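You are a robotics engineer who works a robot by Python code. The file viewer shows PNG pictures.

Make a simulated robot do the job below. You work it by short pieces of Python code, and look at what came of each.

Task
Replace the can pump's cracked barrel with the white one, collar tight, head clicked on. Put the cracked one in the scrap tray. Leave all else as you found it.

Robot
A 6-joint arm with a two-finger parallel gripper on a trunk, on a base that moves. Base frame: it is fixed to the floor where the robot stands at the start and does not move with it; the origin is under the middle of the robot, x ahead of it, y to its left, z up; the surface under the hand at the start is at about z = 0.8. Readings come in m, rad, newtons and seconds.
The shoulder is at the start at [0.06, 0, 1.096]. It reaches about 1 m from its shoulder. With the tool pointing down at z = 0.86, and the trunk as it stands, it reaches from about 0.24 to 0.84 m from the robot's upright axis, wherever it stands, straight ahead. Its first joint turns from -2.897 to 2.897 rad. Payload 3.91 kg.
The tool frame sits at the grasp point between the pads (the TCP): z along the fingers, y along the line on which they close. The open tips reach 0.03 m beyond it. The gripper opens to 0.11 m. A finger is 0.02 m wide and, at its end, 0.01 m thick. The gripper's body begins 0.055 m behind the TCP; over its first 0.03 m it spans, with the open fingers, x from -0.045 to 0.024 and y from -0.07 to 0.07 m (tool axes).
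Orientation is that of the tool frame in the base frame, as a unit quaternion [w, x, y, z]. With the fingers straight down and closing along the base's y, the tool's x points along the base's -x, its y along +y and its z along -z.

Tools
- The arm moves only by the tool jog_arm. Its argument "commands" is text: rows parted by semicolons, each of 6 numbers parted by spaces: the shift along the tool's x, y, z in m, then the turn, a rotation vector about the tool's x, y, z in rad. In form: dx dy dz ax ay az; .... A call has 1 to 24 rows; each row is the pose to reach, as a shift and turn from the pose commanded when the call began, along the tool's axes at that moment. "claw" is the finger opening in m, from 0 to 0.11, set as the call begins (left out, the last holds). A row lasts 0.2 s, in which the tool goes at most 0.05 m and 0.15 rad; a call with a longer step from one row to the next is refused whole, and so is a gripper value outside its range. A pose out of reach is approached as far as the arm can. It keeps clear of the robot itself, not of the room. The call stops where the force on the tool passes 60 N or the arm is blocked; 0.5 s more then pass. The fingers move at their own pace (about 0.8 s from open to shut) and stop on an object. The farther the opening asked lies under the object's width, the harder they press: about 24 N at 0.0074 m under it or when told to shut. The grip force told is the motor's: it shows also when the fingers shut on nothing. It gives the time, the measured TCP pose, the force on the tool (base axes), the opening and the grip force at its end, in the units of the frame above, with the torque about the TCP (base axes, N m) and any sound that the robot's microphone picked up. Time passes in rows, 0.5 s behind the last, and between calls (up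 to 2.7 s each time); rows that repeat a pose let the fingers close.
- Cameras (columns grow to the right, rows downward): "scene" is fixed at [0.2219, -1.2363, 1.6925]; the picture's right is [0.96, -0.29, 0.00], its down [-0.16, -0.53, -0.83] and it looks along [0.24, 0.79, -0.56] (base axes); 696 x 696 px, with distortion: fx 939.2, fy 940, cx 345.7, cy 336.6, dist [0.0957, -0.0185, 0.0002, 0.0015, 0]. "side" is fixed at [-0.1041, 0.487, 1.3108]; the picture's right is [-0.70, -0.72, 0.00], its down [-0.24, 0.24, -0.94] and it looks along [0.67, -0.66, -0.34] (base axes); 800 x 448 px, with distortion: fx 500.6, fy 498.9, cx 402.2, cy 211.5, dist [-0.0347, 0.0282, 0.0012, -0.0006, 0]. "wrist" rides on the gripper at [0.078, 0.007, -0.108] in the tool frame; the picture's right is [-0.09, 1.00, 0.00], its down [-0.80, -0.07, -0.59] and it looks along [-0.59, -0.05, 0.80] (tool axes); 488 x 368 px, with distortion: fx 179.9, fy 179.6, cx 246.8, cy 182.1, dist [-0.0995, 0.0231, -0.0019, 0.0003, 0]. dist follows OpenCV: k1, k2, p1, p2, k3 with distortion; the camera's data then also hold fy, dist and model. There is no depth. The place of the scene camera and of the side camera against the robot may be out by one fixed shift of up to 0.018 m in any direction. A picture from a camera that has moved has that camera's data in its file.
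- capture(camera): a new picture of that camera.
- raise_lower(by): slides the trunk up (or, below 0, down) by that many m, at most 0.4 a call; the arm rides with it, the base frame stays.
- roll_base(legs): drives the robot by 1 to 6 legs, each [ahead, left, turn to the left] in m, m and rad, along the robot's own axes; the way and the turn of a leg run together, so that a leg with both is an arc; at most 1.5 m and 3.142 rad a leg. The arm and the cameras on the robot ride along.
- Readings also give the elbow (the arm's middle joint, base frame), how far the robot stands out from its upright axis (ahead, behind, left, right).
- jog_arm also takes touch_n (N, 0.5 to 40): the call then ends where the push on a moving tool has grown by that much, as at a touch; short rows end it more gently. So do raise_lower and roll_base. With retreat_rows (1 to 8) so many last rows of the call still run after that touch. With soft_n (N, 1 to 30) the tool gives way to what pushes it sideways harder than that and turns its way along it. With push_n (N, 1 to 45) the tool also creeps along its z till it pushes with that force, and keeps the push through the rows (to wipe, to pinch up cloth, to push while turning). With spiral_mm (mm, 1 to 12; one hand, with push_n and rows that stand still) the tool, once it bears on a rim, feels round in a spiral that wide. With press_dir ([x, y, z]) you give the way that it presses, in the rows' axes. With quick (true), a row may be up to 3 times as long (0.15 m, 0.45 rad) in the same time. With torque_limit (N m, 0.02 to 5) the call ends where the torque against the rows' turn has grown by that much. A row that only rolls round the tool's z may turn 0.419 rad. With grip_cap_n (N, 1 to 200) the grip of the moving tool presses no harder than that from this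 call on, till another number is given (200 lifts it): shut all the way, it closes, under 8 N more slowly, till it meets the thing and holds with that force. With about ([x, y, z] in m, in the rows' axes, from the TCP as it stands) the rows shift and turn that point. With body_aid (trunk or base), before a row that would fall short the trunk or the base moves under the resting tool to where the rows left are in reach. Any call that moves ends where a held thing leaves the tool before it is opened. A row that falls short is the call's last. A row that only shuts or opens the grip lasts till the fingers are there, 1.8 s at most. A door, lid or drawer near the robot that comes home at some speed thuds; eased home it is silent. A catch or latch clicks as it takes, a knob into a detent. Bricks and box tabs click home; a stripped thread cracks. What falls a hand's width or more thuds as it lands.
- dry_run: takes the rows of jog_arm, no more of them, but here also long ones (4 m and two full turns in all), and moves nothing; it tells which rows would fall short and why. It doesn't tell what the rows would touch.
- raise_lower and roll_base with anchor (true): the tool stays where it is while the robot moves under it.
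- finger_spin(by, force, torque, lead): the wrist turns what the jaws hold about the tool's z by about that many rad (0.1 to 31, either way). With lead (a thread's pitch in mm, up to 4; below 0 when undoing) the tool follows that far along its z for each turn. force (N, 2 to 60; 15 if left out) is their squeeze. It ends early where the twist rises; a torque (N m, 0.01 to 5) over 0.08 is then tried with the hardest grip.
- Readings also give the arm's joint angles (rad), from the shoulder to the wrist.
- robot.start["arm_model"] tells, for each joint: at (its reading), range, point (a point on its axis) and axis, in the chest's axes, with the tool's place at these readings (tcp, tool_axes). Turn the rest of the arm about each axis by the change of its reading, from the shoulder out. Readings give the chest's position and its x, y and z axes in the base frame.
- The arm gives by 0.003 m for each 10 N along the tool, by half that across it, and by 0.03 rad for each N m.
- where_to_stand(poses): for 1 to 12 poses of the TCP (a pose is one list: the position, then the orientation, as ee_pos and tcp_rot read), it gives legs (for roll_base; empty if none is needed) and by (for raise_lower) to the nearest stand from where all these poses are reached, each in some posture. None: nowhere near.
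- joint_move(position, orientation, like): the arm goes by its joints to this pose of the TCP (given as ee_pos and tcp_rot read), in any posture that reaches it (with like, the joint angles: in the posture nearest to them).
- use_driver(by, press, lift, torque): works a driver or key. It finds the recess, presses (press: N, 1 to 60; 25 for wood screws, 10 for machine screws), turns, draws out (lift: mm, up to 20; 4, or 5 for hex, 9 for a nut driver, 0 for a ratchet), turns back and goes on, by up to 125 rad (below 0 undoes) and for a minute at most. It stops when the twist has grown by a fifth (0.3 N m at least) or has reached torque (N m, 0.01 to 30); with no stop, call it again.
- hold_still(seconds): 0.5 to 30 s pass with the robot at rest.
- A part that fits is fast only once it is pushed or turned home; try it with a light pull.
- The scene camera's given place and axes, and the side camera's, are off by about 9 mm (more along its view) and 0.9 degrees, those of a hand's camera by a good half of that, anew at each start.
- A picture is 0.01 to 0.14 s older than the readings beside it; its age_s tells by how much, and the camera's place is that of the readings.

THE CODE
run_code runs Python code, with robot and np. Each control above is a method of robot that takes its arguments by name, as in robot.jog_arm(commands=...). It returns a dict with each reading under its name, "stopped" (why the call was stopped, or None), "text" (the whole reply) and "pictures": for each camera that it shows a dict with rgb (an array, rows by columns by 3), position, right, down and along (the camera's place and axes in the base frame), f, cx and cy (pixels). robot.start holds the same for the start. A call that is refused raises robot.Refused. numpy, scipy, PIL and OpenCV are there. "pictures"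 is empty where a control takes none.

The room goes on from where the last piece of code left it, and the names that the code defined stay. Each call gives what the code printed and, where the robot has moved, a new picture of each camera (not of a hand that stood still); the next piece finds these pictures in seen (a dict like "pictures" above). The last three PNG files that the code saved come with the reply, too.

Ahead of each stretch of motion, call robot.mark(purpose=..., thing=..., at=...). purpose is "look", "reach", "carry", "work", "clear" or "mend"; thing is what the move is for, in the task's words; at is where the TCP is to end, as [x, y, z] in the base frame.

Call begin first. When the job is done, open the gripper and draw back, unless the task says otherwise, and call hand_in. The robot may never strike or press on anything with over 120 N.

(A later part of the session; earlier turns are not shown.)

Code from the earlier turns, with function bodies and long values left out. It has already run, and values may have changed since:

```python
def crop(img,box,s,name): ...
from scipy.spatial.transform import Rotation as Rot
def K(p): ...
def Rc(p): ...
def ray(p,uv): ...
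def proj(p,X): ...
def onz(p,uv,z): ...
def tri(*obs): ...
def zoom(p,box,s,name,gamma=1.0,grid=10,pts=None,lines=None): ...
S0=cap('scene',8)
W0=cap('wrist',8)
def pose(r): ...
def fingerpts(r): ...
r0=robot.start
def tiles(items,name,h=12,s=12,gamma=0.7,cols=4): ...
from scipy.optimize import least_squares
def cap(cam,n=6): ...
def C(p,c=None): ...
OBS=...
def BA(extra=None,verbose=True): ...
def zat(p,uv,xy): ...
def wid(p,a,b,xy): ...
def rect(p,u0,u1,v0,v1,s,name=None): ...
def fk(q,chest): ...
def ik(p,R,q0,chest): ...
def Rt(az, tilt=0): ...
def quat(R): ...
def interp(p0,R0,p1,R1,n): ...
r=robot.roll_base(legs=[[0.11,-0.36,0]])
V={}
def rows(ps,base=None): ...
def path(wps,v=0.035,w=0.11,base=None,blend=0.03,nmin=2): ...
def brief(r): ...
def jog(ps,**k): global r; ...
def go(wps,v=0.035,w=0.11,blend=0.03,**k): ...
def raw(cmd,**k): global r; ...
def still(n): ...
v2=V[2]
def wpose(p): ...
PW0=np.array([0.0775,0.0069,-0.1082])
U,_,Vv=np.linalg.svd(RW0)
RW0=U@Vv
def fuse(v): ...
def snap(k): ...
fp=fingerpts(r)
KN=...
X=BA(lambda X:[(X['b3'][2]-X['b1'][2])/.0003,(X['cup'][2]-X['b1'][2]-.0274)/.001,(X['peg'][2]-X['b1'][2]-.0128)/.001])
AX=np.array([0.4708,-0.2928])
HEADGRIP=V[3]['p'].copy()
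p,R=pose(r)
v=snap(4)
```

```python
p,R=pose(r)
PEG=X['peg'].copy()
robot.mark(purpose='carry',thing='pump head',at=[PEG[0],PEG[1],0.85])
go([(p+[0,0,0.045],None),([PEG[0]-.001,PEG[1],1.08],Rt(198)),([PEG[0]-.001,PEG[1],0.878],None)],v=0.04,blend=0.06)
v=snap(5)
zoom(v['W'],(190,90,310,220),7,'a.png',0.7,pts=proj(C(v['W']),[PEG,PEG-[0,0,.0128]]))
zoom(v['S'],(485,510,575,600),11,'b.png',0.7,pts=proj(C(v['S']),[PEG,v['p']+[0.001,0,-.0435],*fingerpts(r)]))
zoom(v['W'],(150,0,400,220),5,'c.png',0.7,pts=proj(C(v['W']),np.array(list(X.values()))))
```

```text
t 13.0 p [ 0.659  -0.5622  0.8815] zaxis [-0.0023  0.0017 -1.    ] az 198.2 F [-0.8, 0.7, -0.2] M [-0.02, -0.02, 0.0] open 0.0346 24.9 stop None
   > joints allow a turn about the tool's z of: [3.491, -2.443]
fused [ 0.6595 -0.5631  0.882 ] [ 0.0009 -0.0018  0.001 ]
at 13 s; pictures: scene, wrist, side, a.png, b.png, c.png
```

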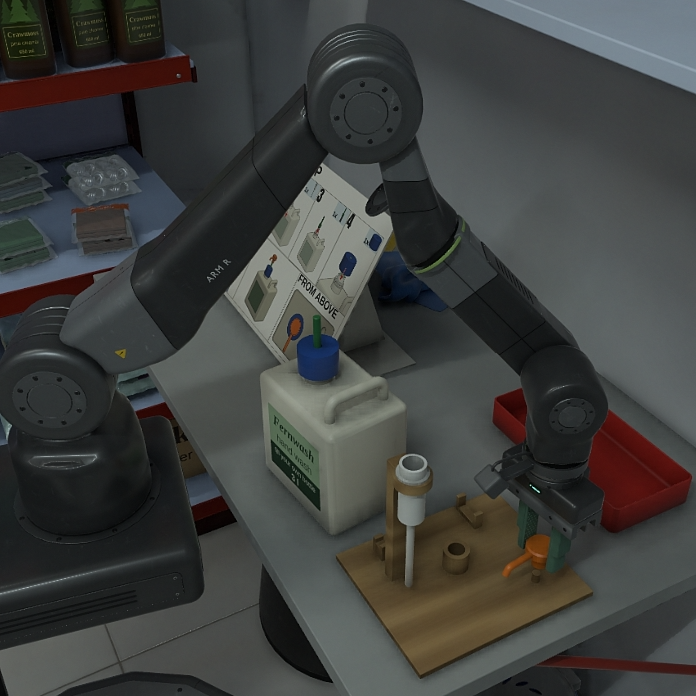

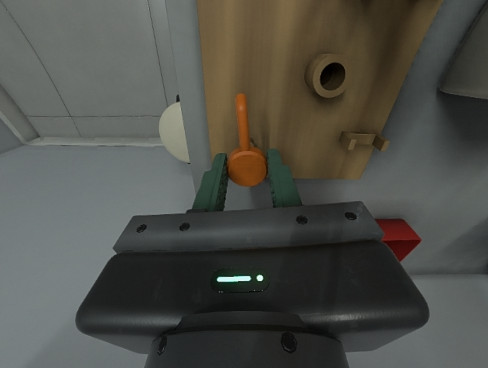

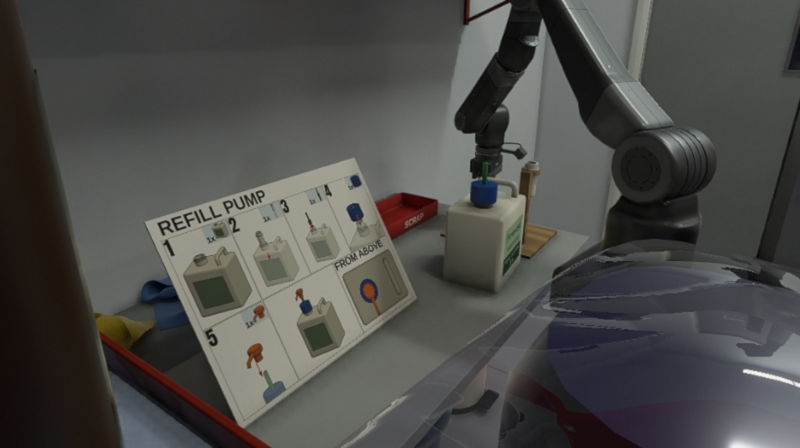

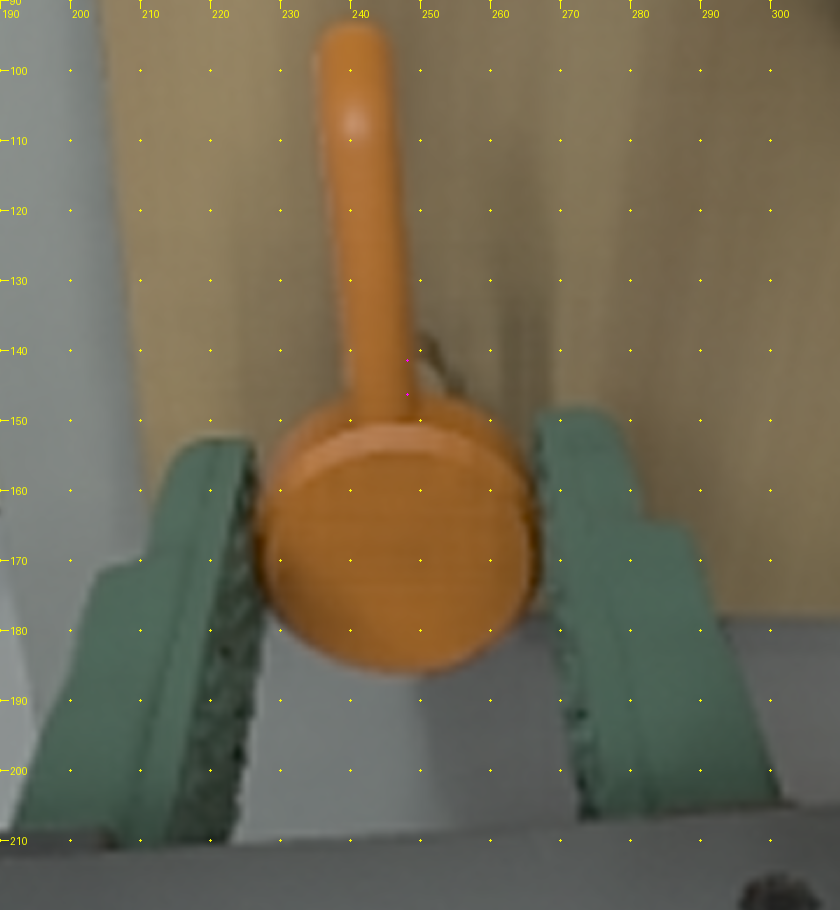

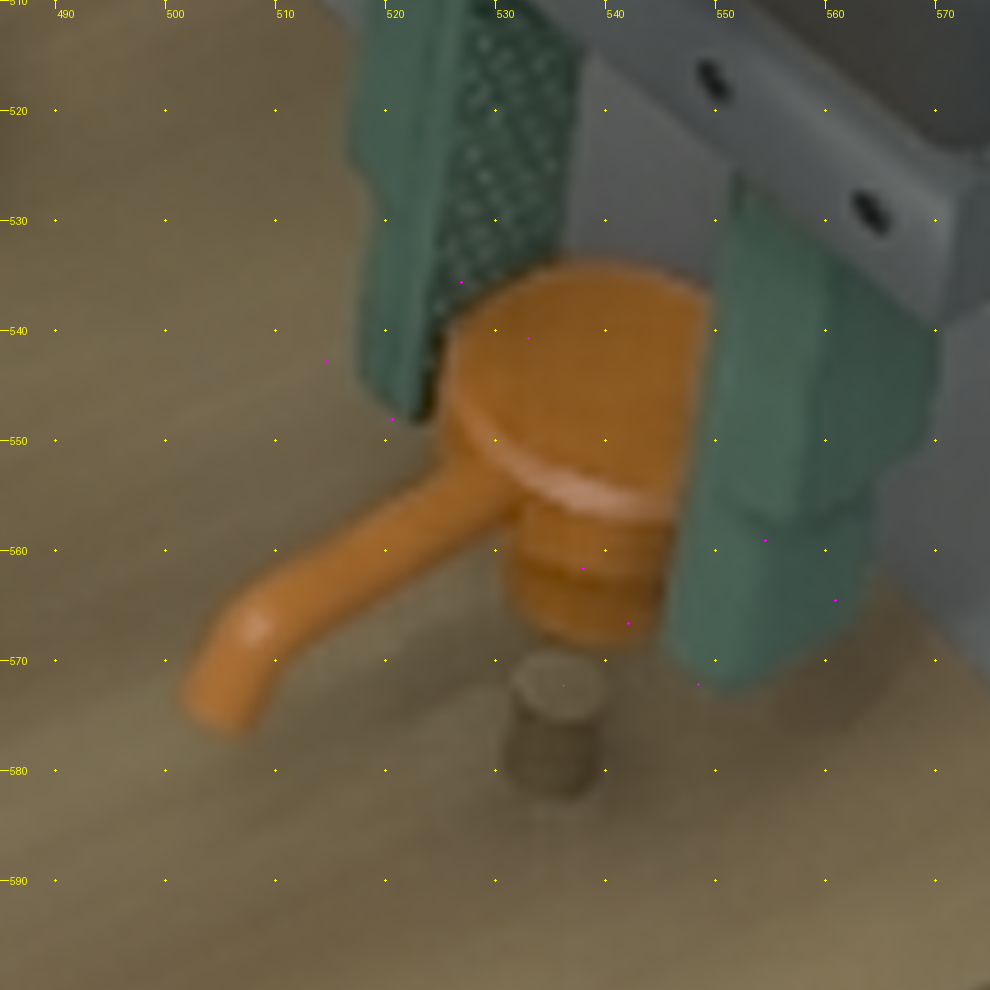

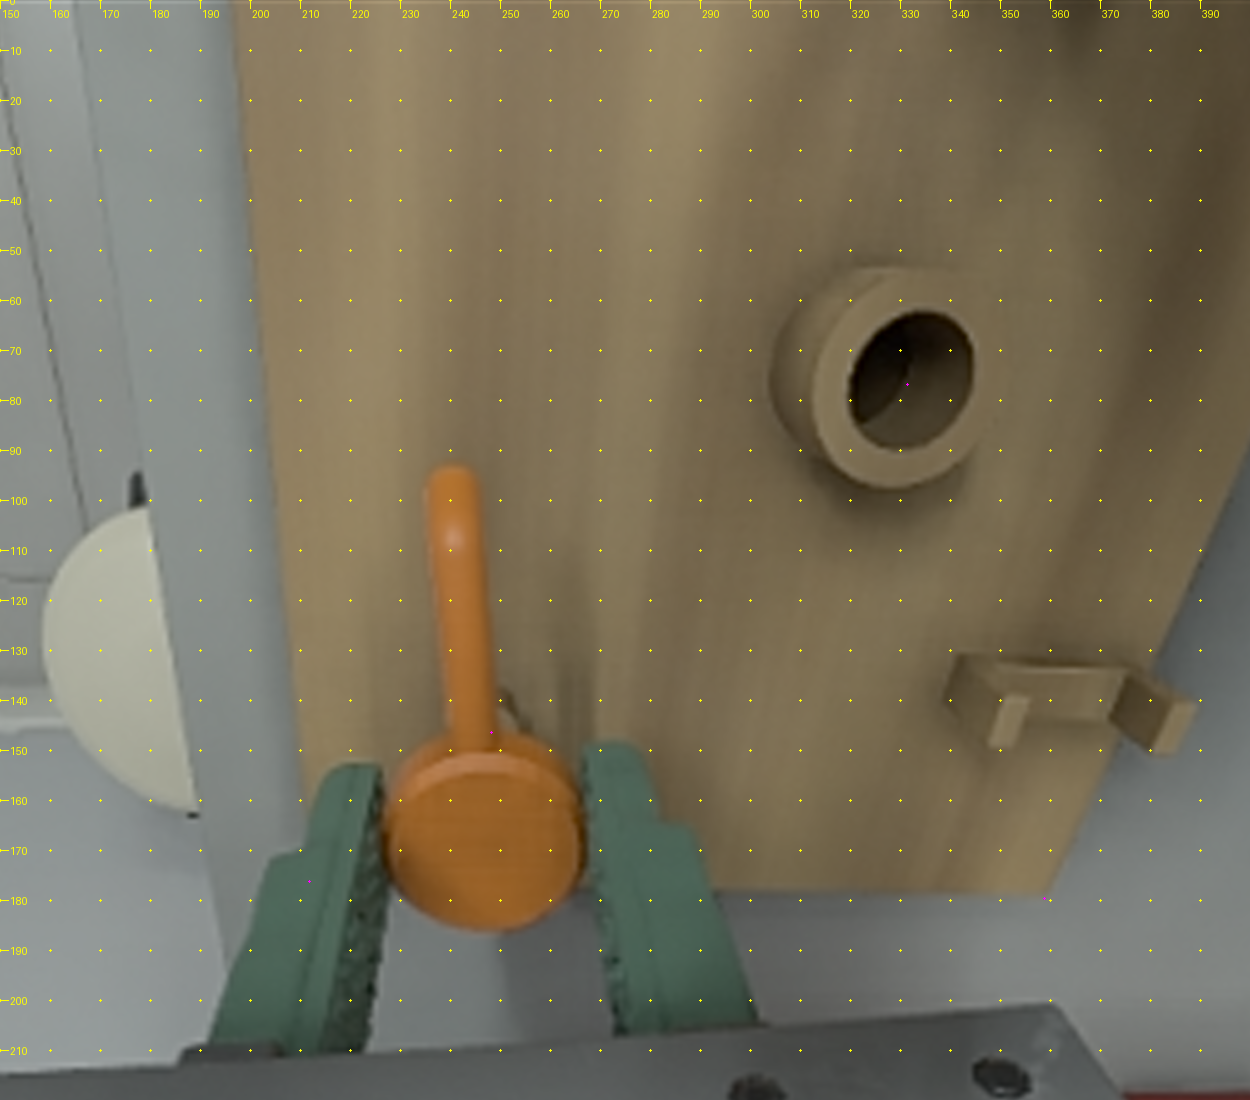

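```python
from scipy.ndimage import map_coordinates, gaussian_filter1d
def circ(c,rad,ang,R=np.eye(3)):
    a=np.radians(ang); return np.array(c)+rad*(np.outer(np.cos(a),R[:,0])+np.outer(np.sin(a),R[:,1]))
def edges(p,uv,nrm,h=2.0):
    ts=np.arange(-h-1,h+1.01,0.1); out=[];wt=[]
    for a,n in zip(uv,nrm):
        q=a+np.outer(ts,n); pr=np.array([map_coordinates(p['rgb'][...,k],[q[:,1],q[:,0]],order=1) for k in range(3)])
        g=np.linalg.norm(gaussian_filter1d(pr,5,axis=1,order=1),axis=0)[10:-10]; i=g.argmax()
        out.append(a+ts[10+i]*n); wt.append(g[i]*10 if 0<i<len(g)-1 else 0)
    return np.array(out),np.array(wt)
def fitc(p,c,rad,arcs=[(0,360)],h=2.0,fr=False,R=np.eye(3),thr=2):
    ang=np.concatenate([np.arange(a,b,5.) for a,b in arcs]); c=np.array(c,float)
    for it in range(3):
        uv=proj(p,circ(c,rad,ang,R)); t=proj(p,circ(c,rad,ang+1,R))-uv; n=np.c_[t[:,1],-t[:,0]]; n/=np.linalg.norm(n,axis=1)[:,None]
        e,w=edges(p,uv,n,h if it==0 else 1.2); m=w>thr
        f=lambda x:((proj(p,circ(c+x[0]*R[:,0]+x[1]*R[:,1],rad+(x[2] if fr else 0),ang,R))-e)*n).sum(1)[m]
        s=least_squares(f,np.zeros(3 if fr else 2),loss='cauchy',f_scale=.25,x_scale=.001)
        c=c+s.x[0]*R[:,0]+s.x[1]*R[:,1]; rad=rad+(s.x[2] if fr else 0)
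    print('  fit',c,'d %.4f'%(2*rad),'px',proj(p,c)[0].round(2),'n',m.sum(),'rms %.2f'%np.median(np.abs(s.fun)))
    return c,proj(p,c)[0],proj(p,circ(c,rad,ang,R))
v=V[5];Sc=C(v['S']);Wc=C(v['W'])
_,ucup,_=fitc(Wc,X['cup'],.0103,fr=True)
fitc(Sc,X['cup'],.0103,fr=True)
fitc(Sc,X['peg'],.0048,fr=True,h=1)
print('stem top'); st=tri((Sc,(316.5,317.5)),(C(v['D']),(485,162.5)));print(st)
print('disc in hand');c3,u3,_=fitc(C(V[3]['W']),[*AX,1.0675],.0175,[(-50,90)],fr=True)
c0,u0,_=fitc(C(V[1]['S']),[*AX,1.0675],.0172,[(50,165)])
c5,u5,e5=fitc(Sc,v['p']+np.r_[AX,1.0675]-HEADGRIP,.0172,[(40,160)])
print(c5-c0+HEADGRIP-v['p'])
def f(d):
    w=dict(Wc);w['position']=Wc['position']+d
    return np.r_[proj(w,X['cup'])[0]-ucup,proj(w,X['b4'])[0]-(359.7,178.7),2*(proj(Sc,v['p']+d+c0-HEADGRIP)[0]-u5)]
s=least_squares(f,np.zeros(3),x_scale=.001);print(s.x,s.fun); hub=v['p']+s.x+np.r_[AX,1.0395]-HEADGRIP;print(hub,PEG-hub)
tiles([(v['S'],(316,322)),(v['D'],(485,166)),(v['S'],(536,543),e5)],'a.png',h=16)
```

```text
fit [ 0.5786 -0.5111  0.8331] d 0.0205 px [332.16  76.58] n 72 rms 0.09
  fit [ 0.5789 -0.5115  0.8331] d 0.0206 px [456.   548.58] n 72 rms 0.10
  fit [ 0.6608 -0.561   0.8182] d 0.0095 px [535.78 572.26] n 71 rms 0.10
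stem top
(array([ 0.4713, -0.2934,  1.052 ]), [0.0002, 0.0002])
disc in hand
  fit [ 0.4697 -0.2922  1.0675] d 0.0356 px [246.81 169.36] n 27 rms 0.08
  fit [ 0.4717 -0.2907  1.0675] d 0.0344 px [316.   305.62] n 20 rms 0.15
  fit [ 0.6616 -0.5638  0.8665] d 0.0344 px [541.56 544.96] n 23 rms 0.19
[-0.0003 -0.0024  0.    ]
[ 0.0006 -0.0005 -0.0014] [ 0.89   -0.0872  0.3962  1.2595 -0.249  -0.9509]
[ 0.6616 -0.564   0.8371] [-0.0004  0.0028 -0.0188]
at 13 s; pictures: a.png
```

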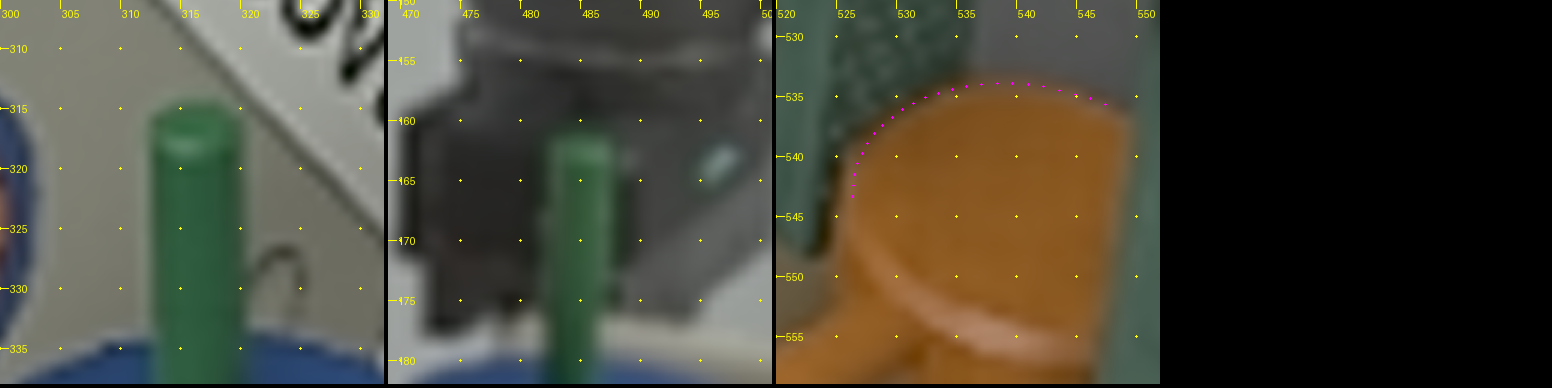

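```python
p,R=pose(r)
go([(p+[-.0002,.0028,-.012],None),(p+[-.0002,.0028,-.035],None)],v=0.004,blend=0.002,touch_n=3)
v=snap(6)
zoom(v['W'],(190,90,310,220),7,'a.png',0.7,pts=proj(C(v['W']),[PEG,PEG-[0,0,.0128]]))
zoom(v['S'],(485,510,575,600),11,'b.png',0.7,pts=proj(C(v['S']),[PEG,v['p']+[0.001,0,-.0435],*fingerpts(r)]))
```

```text
t 15.0 p [ 0.6597 -0.5595  0.8624] zaxis [-0.0023  0.0017 -1.    ] az 198.2 F [-0.2, -0.1, 0.0] M [-0.03, 0.01, 0.02] open 0.0346 24.0 stop stopped in row 7: the force on the tool changed by as much as was asked; the commanded pose now lies on the row's line, as far along as the tool got
   > joints allow a turn about the tool's z of: [3.491, -2.443]
   > stopped in row 7: the force on the tool changed by as much as was asked; the commanded pose now lies on the row's line, as far along as the tool got
fused [ 0.6605 -0.5596  0.8624] [ 0.0015 -0.0003 -0.    ]
at 15 s; pictures: scene, wrist, side, a.png, b.png
```

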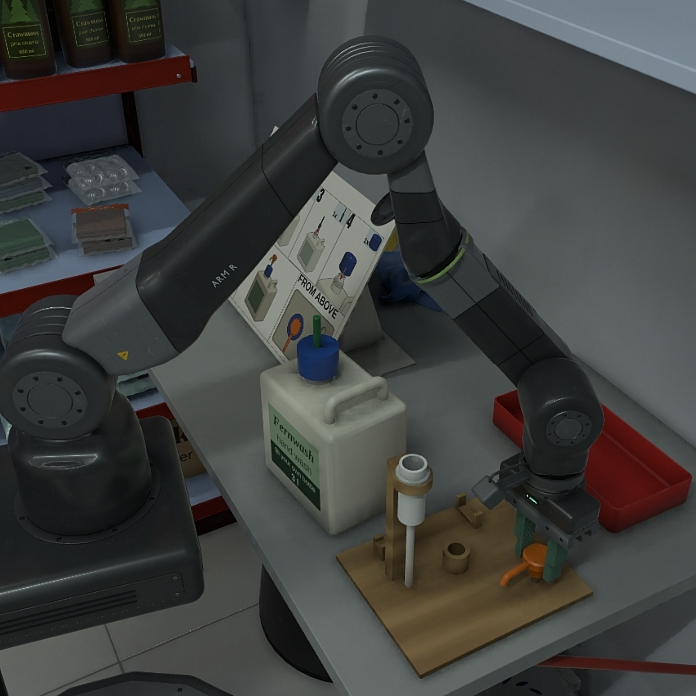

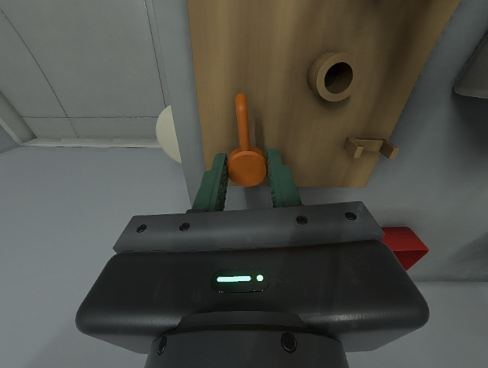

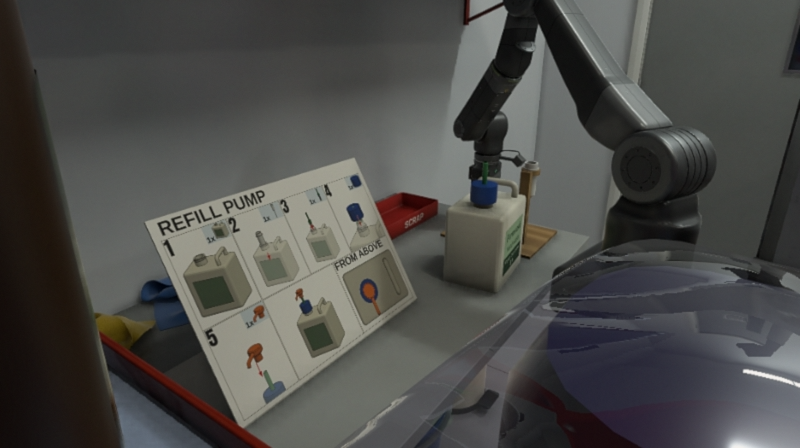

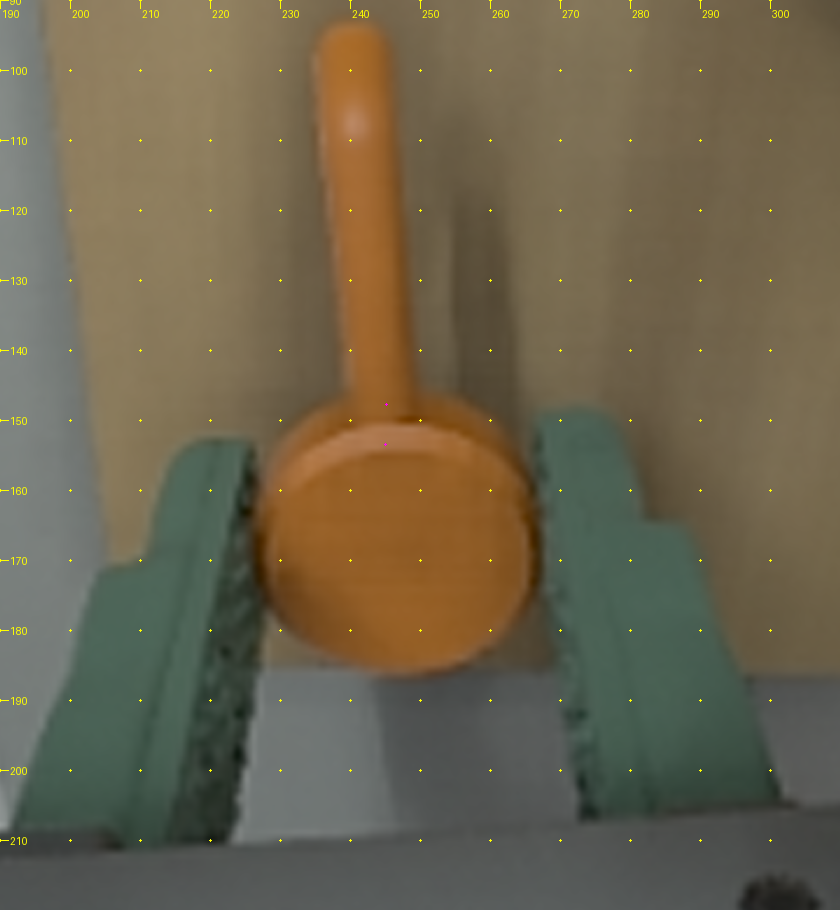

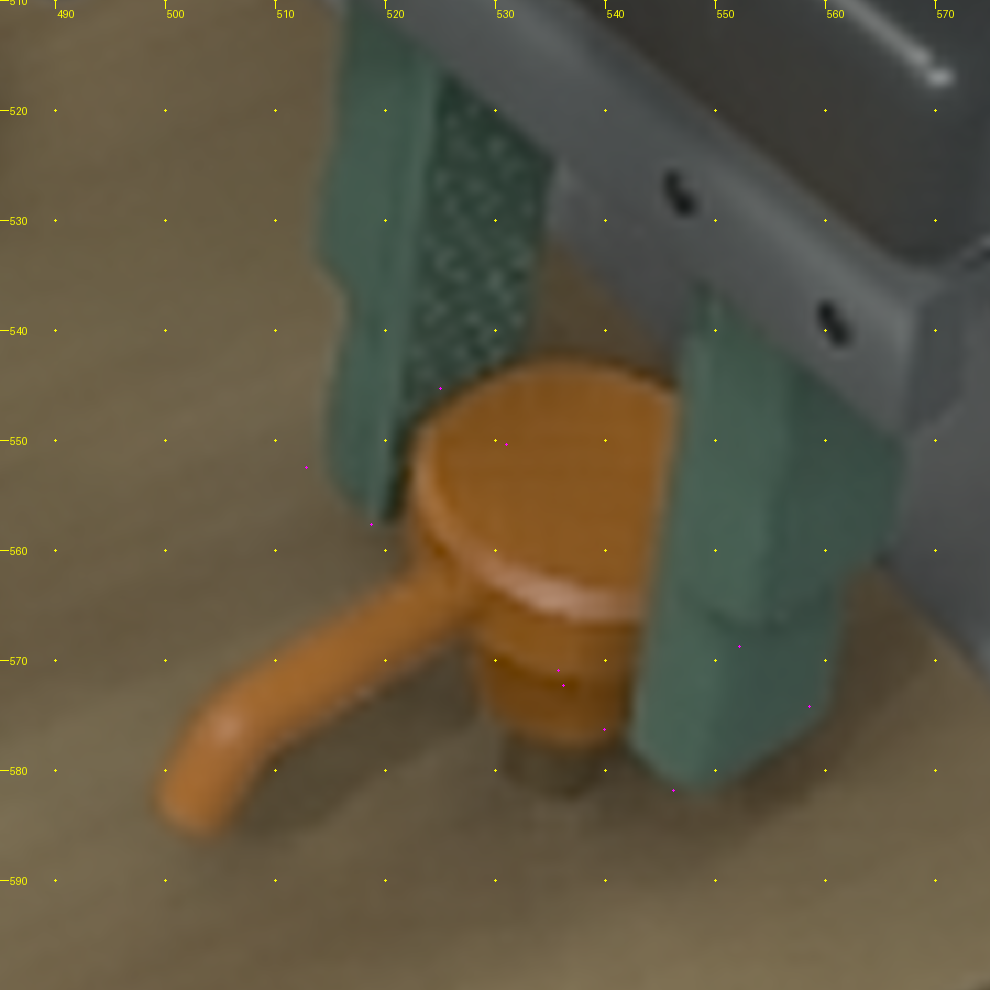

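```python
raw(still(3),push_n=5,spiral_mm=3)
v=snap(7)
zoom(v['W'],(190,90,310,220),7,'a.png',0.7,pts=proj(C(v['W']),[PEG,PEG-[0,0,.0128]]))
zoom(v['S'],(485,510,575,600),11,'b.png',0.7,pts=proj(C(v['S']),[PEG,v['p']+[0.001,0,-.0435],*fingerpts(r)]))
```

```text
t 19.8 p [ 0.6581 -0.5586  0.8506] zaxis [-0.0053 -0.0049 -1.    ] az 198.3 F [0.5, -0.3, 0.3] M [0.03, 0.0, -0.01] open 0.0346 23.8 stop stopped in row 3: it sank and bears again, or is held from two sides; the commanded pose is now the measured one
   > mean force: [-0.26, 0.33, 2.95]
   > joints allow a turn about the tool's z of: [3.491, -2.443]
   > the tool went since the first touch: [-0.0018, -0.0003, -0.0128]
   > stopped in row 3: it sank and bears again, or is held from two sides; the commanded pose is now the measured one
fused [ 0.6579 -0.5594  0.8505] [-0.0004 -0.0016 -0.0003]
at 20 s; pictures: scene, wrist, side, a.png, b.png
```

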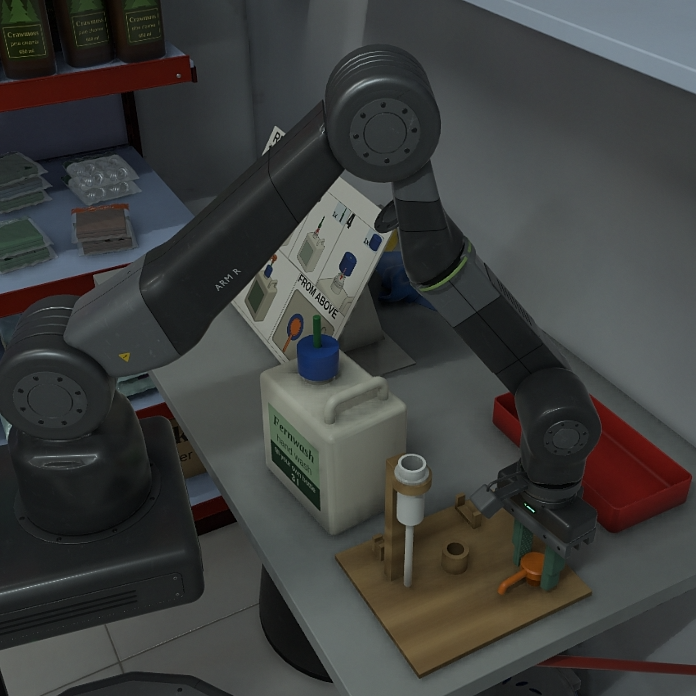

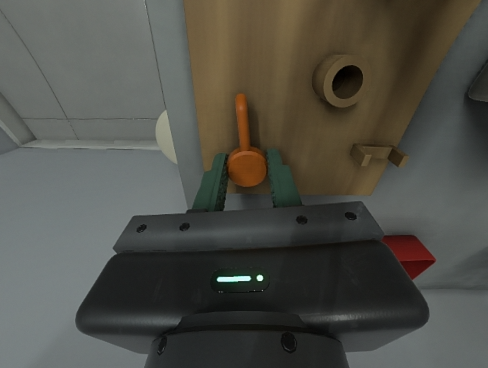

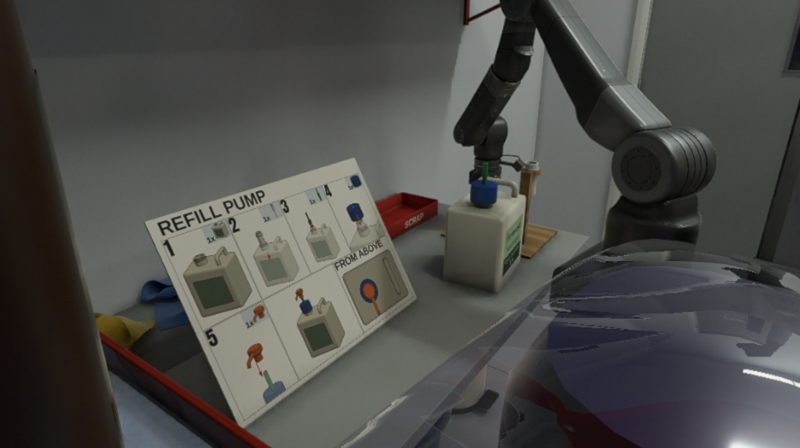

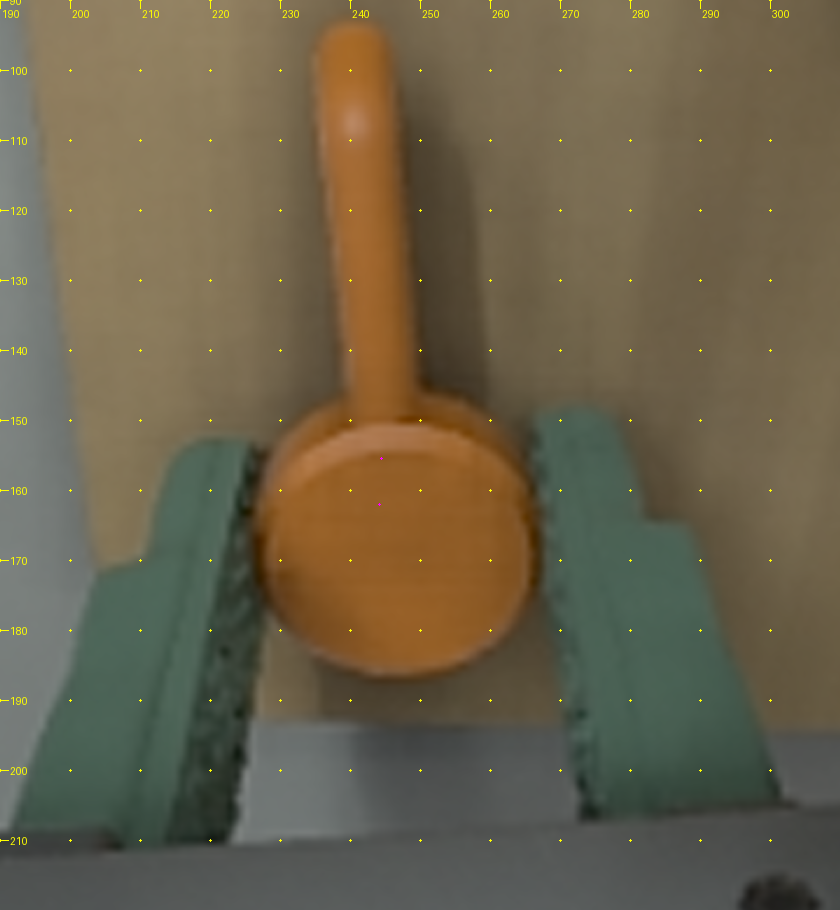

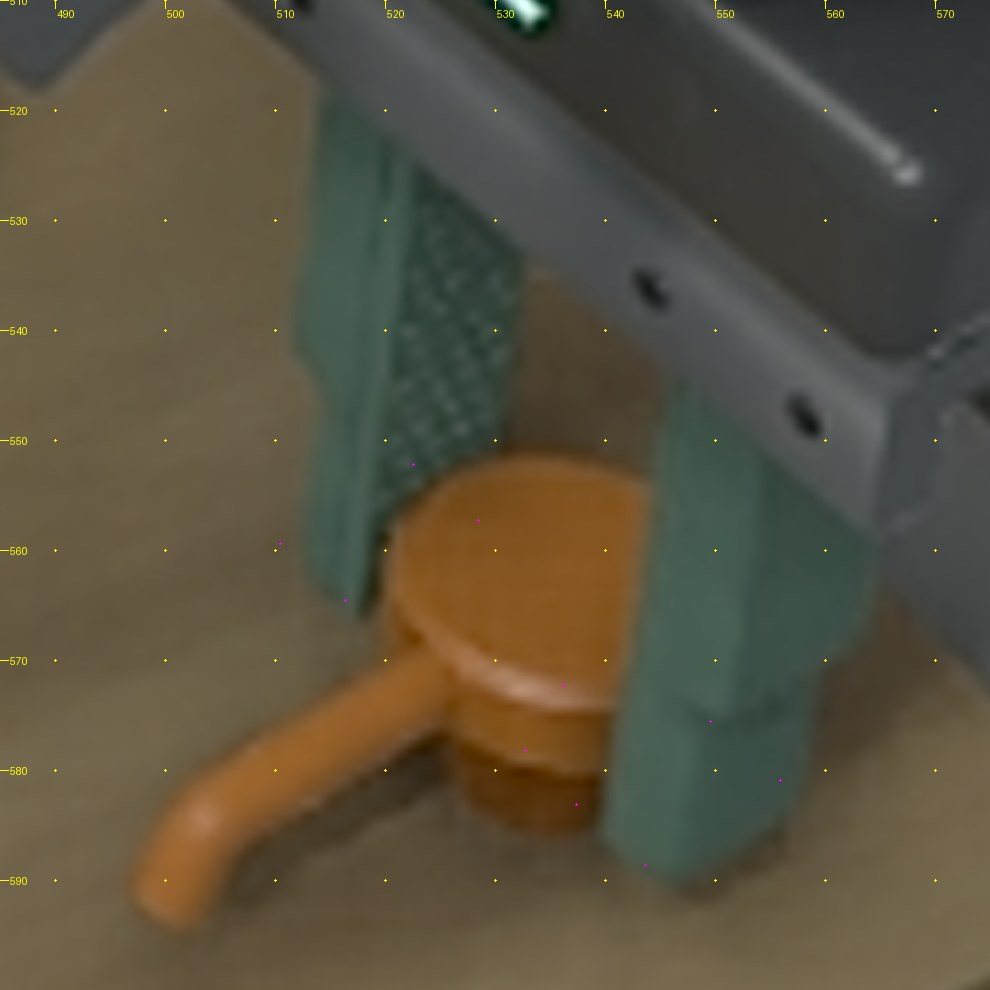

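```python
p,R=pose(r); HEADPARK=V[7]['p'].copy()
robot.mark(purpose='clear',thing='pump head',at=list(p))
raw(still(1),claw=0.072)
robot.mark(purpose='reach',thing='collar',at=[*AX,1.012])
go([([p[0],p[1],1.09],None),([*AX,1.14],Rt(198)),([*AX,1.05],None)],v=0.042,blend=0.05)
v=snap(8)
c,u,e=fitc(C(v['W']),[*AX,1.0093],.026,[(90,130),(230,270),(-60,60)],fr=True,h=3)
zoom(v['W'],(190,100,310,220),7,'a.png',0.7,pts=e)
zoom(v['S'],(485,510,575,600),8,'b.png',0.7)
```

```text
t 20.6 p [ 0.6579 -0.5589  0.8509] zaxis [-0.0076 -0.0032 -1.    ] az 198.3 F [-0.2, 0.8, -0.1] M [-0.04, -0.03, 0.02] open 0.0715 0.1 stop None
   > mean force: [-0.2, 0.33, -0.1]
   > joints allow a turn about the tool's z of: [3.491, -2.443]
t 25.0 p [ 0.4678 -0.2905  1.0479] zaxis [ 0.  0. -1.] az 198.3 F [-0.4, -0.9, -1.1] M [-0.02, 0.0, -0.03] open 0.0715 0.1 stop None
   > joints allow a turn about the tool's z of: [2.793, -3.142]
fused [ 0.4685 -0.2907  1.0476] [ 0.0013 -0.0004 -0.0007]
  fit [ 0.4697 -0.2924  1.0093] d 0.0528 px [244.8  156.84] n 39 rms 0.13
at 25 s; pictures: scene, wrist, side, a.png, b.png
```

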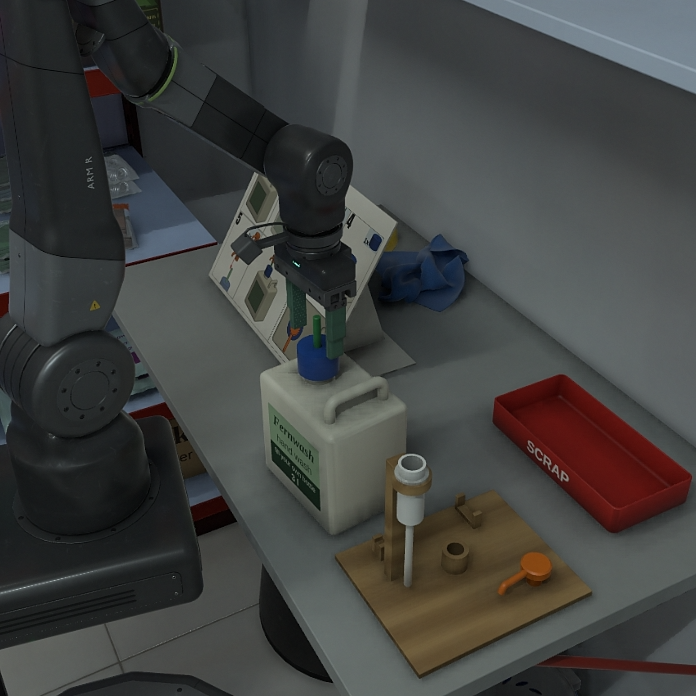

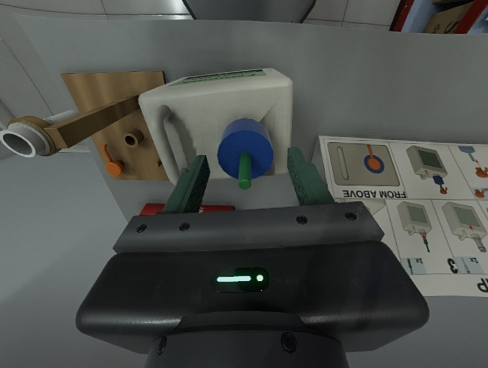

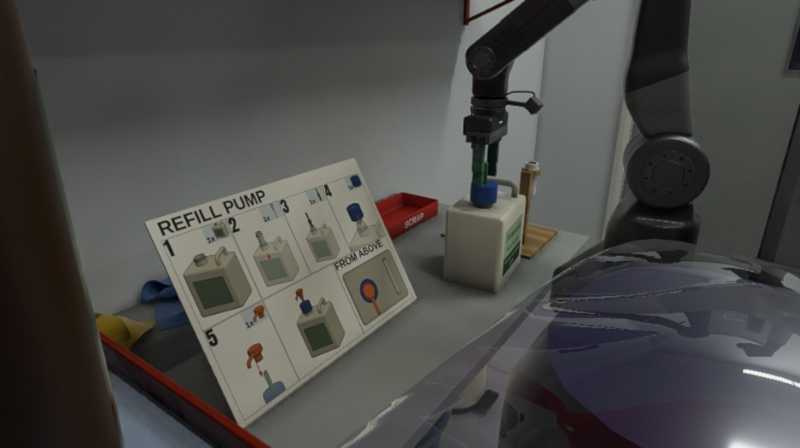

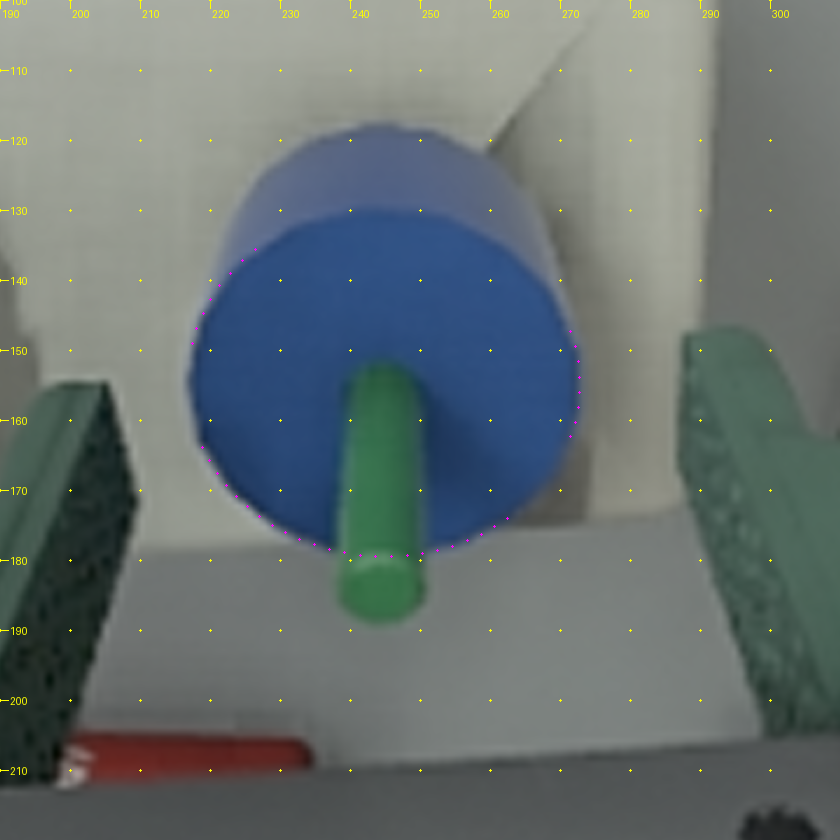

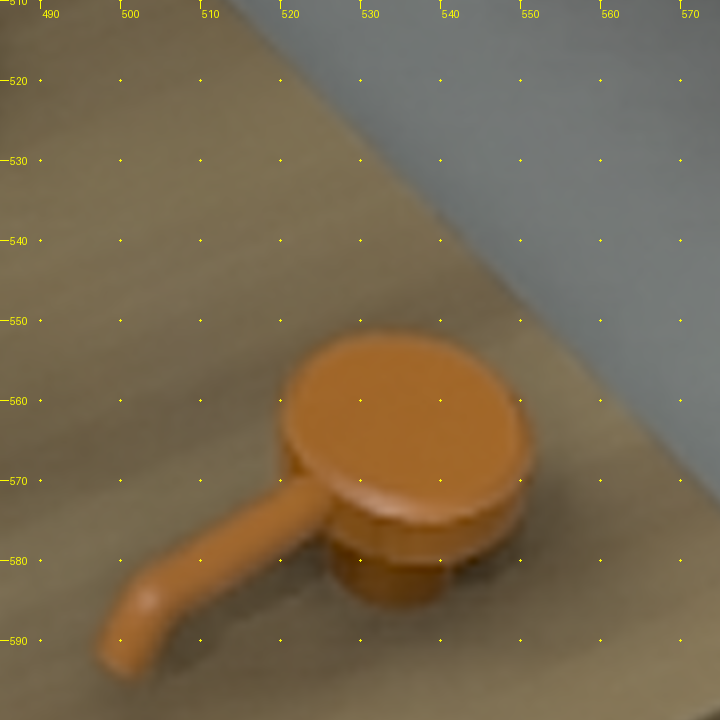

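```python
AX=np.array([0.4703,-0.2925])
def roll(ang,d=(0,0,0),step=0.36,**k):
    p,R=pose(r); dt=R.T@np.array(d,float); n=max(2,int(np.ceil(abs(ang)/step+1.5)))
    sp=np.ones(n)
    if n>=4: sp[[0,-1]]=.45; sp[[1,-2]]=.8
    u=np.cumsum(sp)/sp.sum()
    return raw('; '.join('%.5f %.5f %.5f 0 0 %.5f'%(*(dt*a),ang*a) for a in u),**k)
roll(2.6,np.r_[AX,1.013]-V[8]['p'])
v=snap(9)
c,u,e=fitc(C(v['W']),[*AX,1.0093],.026,[(0,100),(170,210),(250,290)],fr=True,h=3)
print(v['R'].T@(c-v['p']))
zoom(v['W'],(190,100,310,220),7,'a.png',0.7,pts=e)
zoom(v['S'],(265,300,365,400),8,'b.png',0.7,pts=proj(C(v['S']),fingerpts(r)))
```

```text
Traceback (most recent call last):
  File "code22", line 9, in <module>
    roll(2.6,np.r_[AX,1.013]-V[8]['p'])
    ~~~~^^^^^^^^^^^^^^^^^^^^^^^^^^^^^^^
  File "code22", line 8, in roll
    return raw('; '.join('%.5f %.5f %.5f 0 0 %.5f'%(*(dt*a),ang*a) for a in u),**k)
  File "code12", line 38, in raw
    r=robot.jog_arm(commands=cmd,**k); brief(r); return r
Refused: row 1 steps farther than a row can; nothing moved
at 25 s; pictures: scene, wrist, side
```

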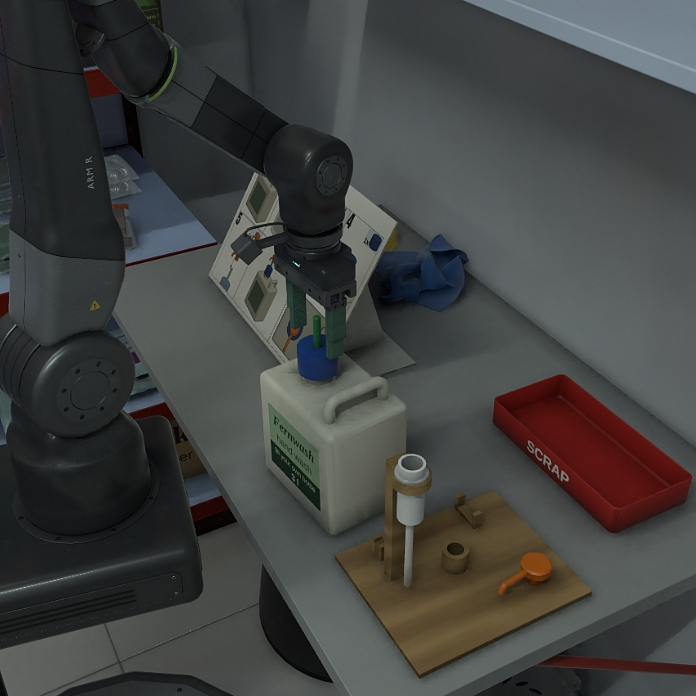

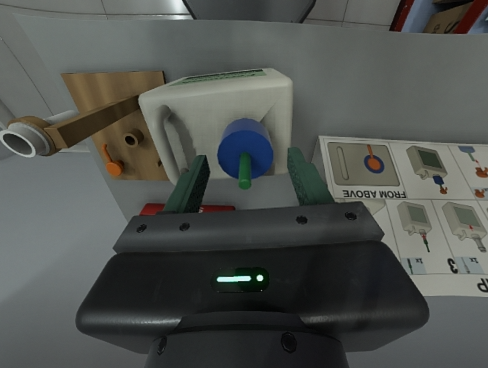

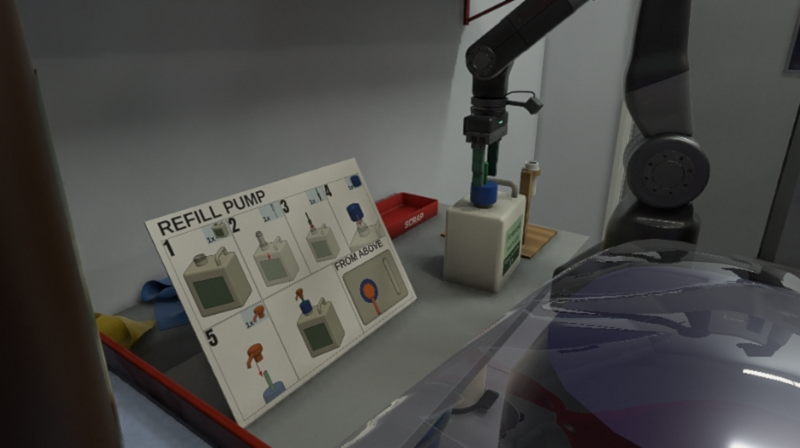

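```python
p,R=pose(r); dt=R.T@(np.r_[AX,1.013]-V[8]['p'])
L=[(.15,.07),(.4,.21),(.65,.35),(.87,.49),(1,.63)]+[(1,a) for a in(.9,1.28,1.66,2.04,2.4,2.6)]
raw('; '.join('%.5f %.5f %.5f 0 0 %.5f'%(*(dt*a),b) for a,b in L))
v=snap(9)
c,u,e=fitc(C(v['W']),[*AX,1.0093],.026,[(0,100),(170,210),(250,290)],fr=True,h=3)
print(v['R'].T@(c-v['p']))
zoom(v['W'],(190,100,310,220),7,'a.png',0.7,pts=e)
zoom(v['S'],(265,300,365,400),8,'b.png',0.7,pts=proj(C(v['S']),fingerpts(r)))
```

```text
t 27.5 p [ 0.473  -0.294   1.0131] zaxis [ 0.0008 -0.0018 -1.    ] az 48.5 F [-0.1, 0.4, 0.4] M [0.0, -0.02, 0.0] open 0.0715 0.0 stop None
   > joints allow a turn about the tool's z of: [0.175, -5.76]
fused [ 0.4737 -0.294   1.0131] [ 0.0013 -0.0001  0.0001]
  fit [ 0.4703 -0.293   1.0093] d 0.0532 px [242.71 178.68] n 36 rms 0.18
[-0.0014 -0.0032  0.0038]
at 27 s; pictures: scene, wrist, side, a.png, b.png
```

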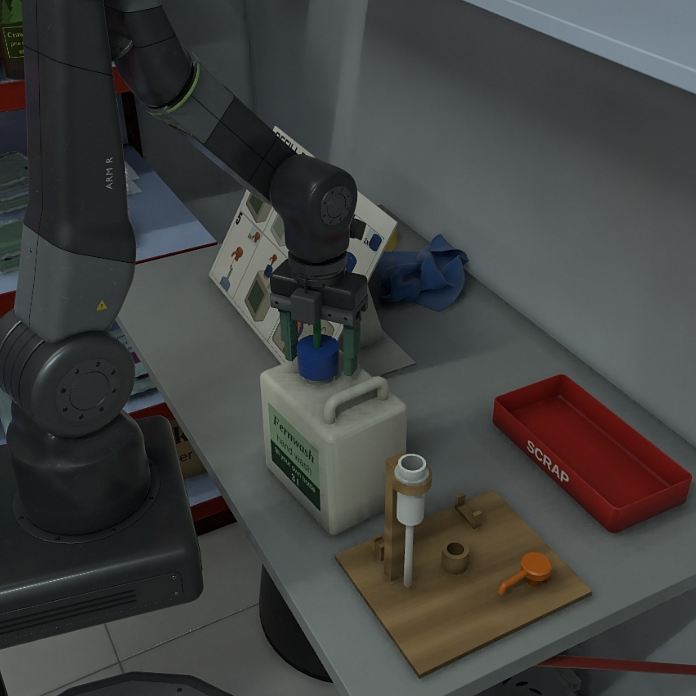

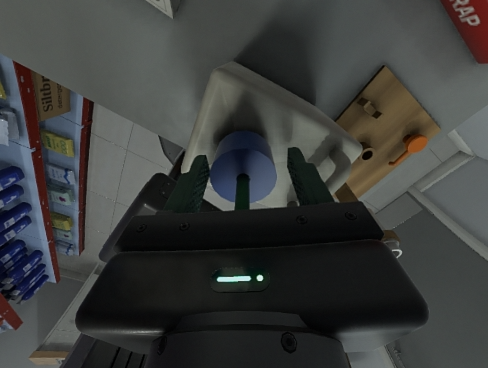

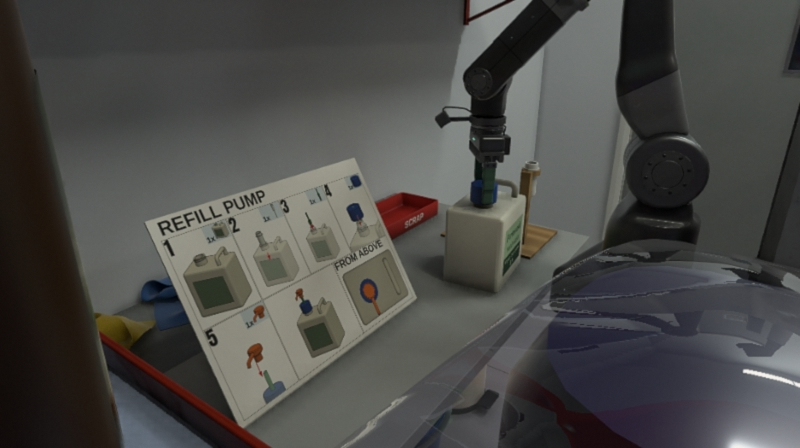

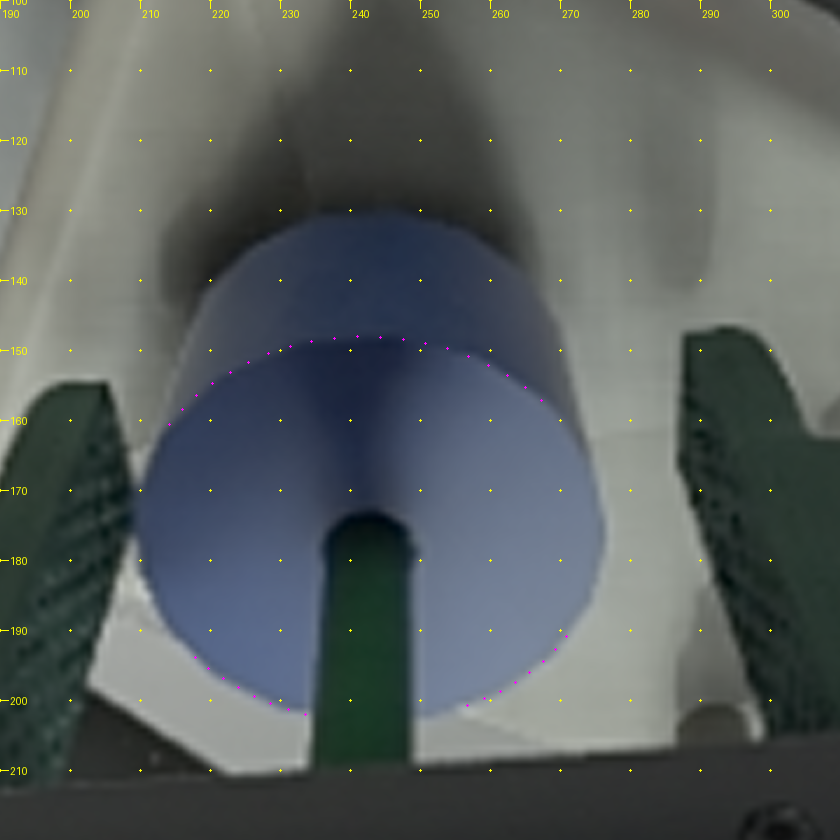

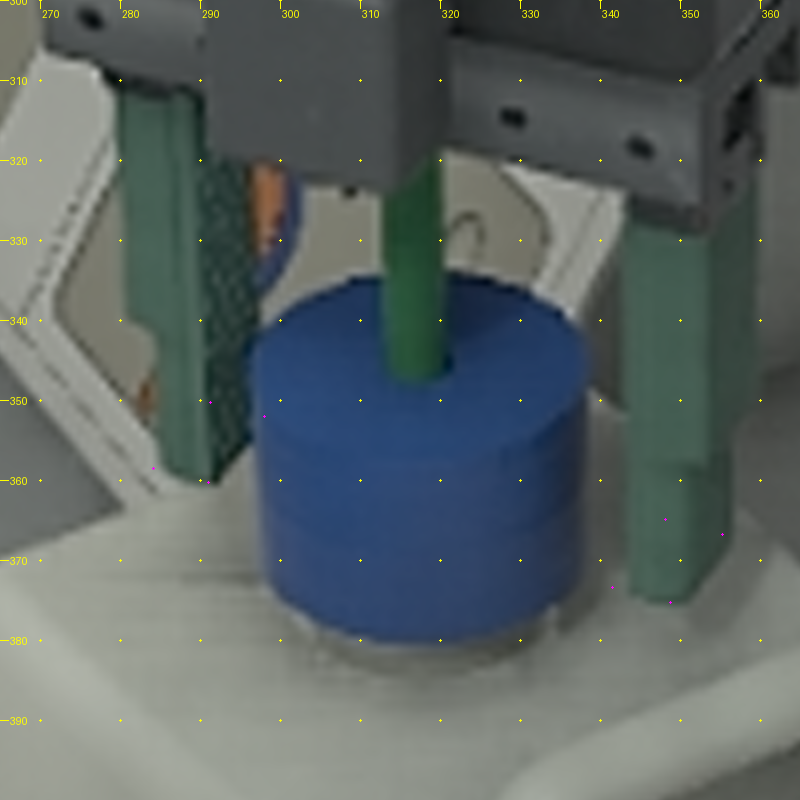

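```python
p,R=pose(r)
d=np.array([-0.003,0.0012,0])
jog([(p+d,R)]*4,claw=0.0)
v=snap(10)
def colfit(v,z=1.0093):
    az=np.degrees(np.arctan2(v['R'][1,0],v['R'][0,0]))
    c,u,e=fitc(C(v['W']),[*v['p'][:2],z],.0264,[(az-60,az+60),(az+120,az+160),(az+200,az+240)],fr=True,h=3)
    print('collar in tool',v['R'].T@(c-v['p']),'world',c-v['p']); return e
e=colfit(v)
zoom(v['W'],(190,100,310,220),7,'a.png',0.7,pts=e)
```

```text
t 28.7 p [ 0.4698 -0.2938  1.0123] zaxis [ 0.0008 -0.0018 -1.    ] az 48.7 F [-1.3, -1.7, 0.8] M [0.01, -0.03, 0.03] open 0.0533 24.0 stop None
   > mean force: [-0.64, -0.83, 0.98]
   > joints allow a turn about the tool's z of: [0.175, -5.76]
fused [ 0.4703 -0.2938  1.0126] [ 0.001  -0.      0.0005]
  fit [ 0.4711 -0.2932  1.0093] d 0.0526 px [246.67 176.23] n 38 rms 0.10
collar in tool [0.001  0.0002 0.0033] world [ 0.0008  0.0007 -0.0033]
at 29 s; pictures: scene, wrist, side, a.png
```

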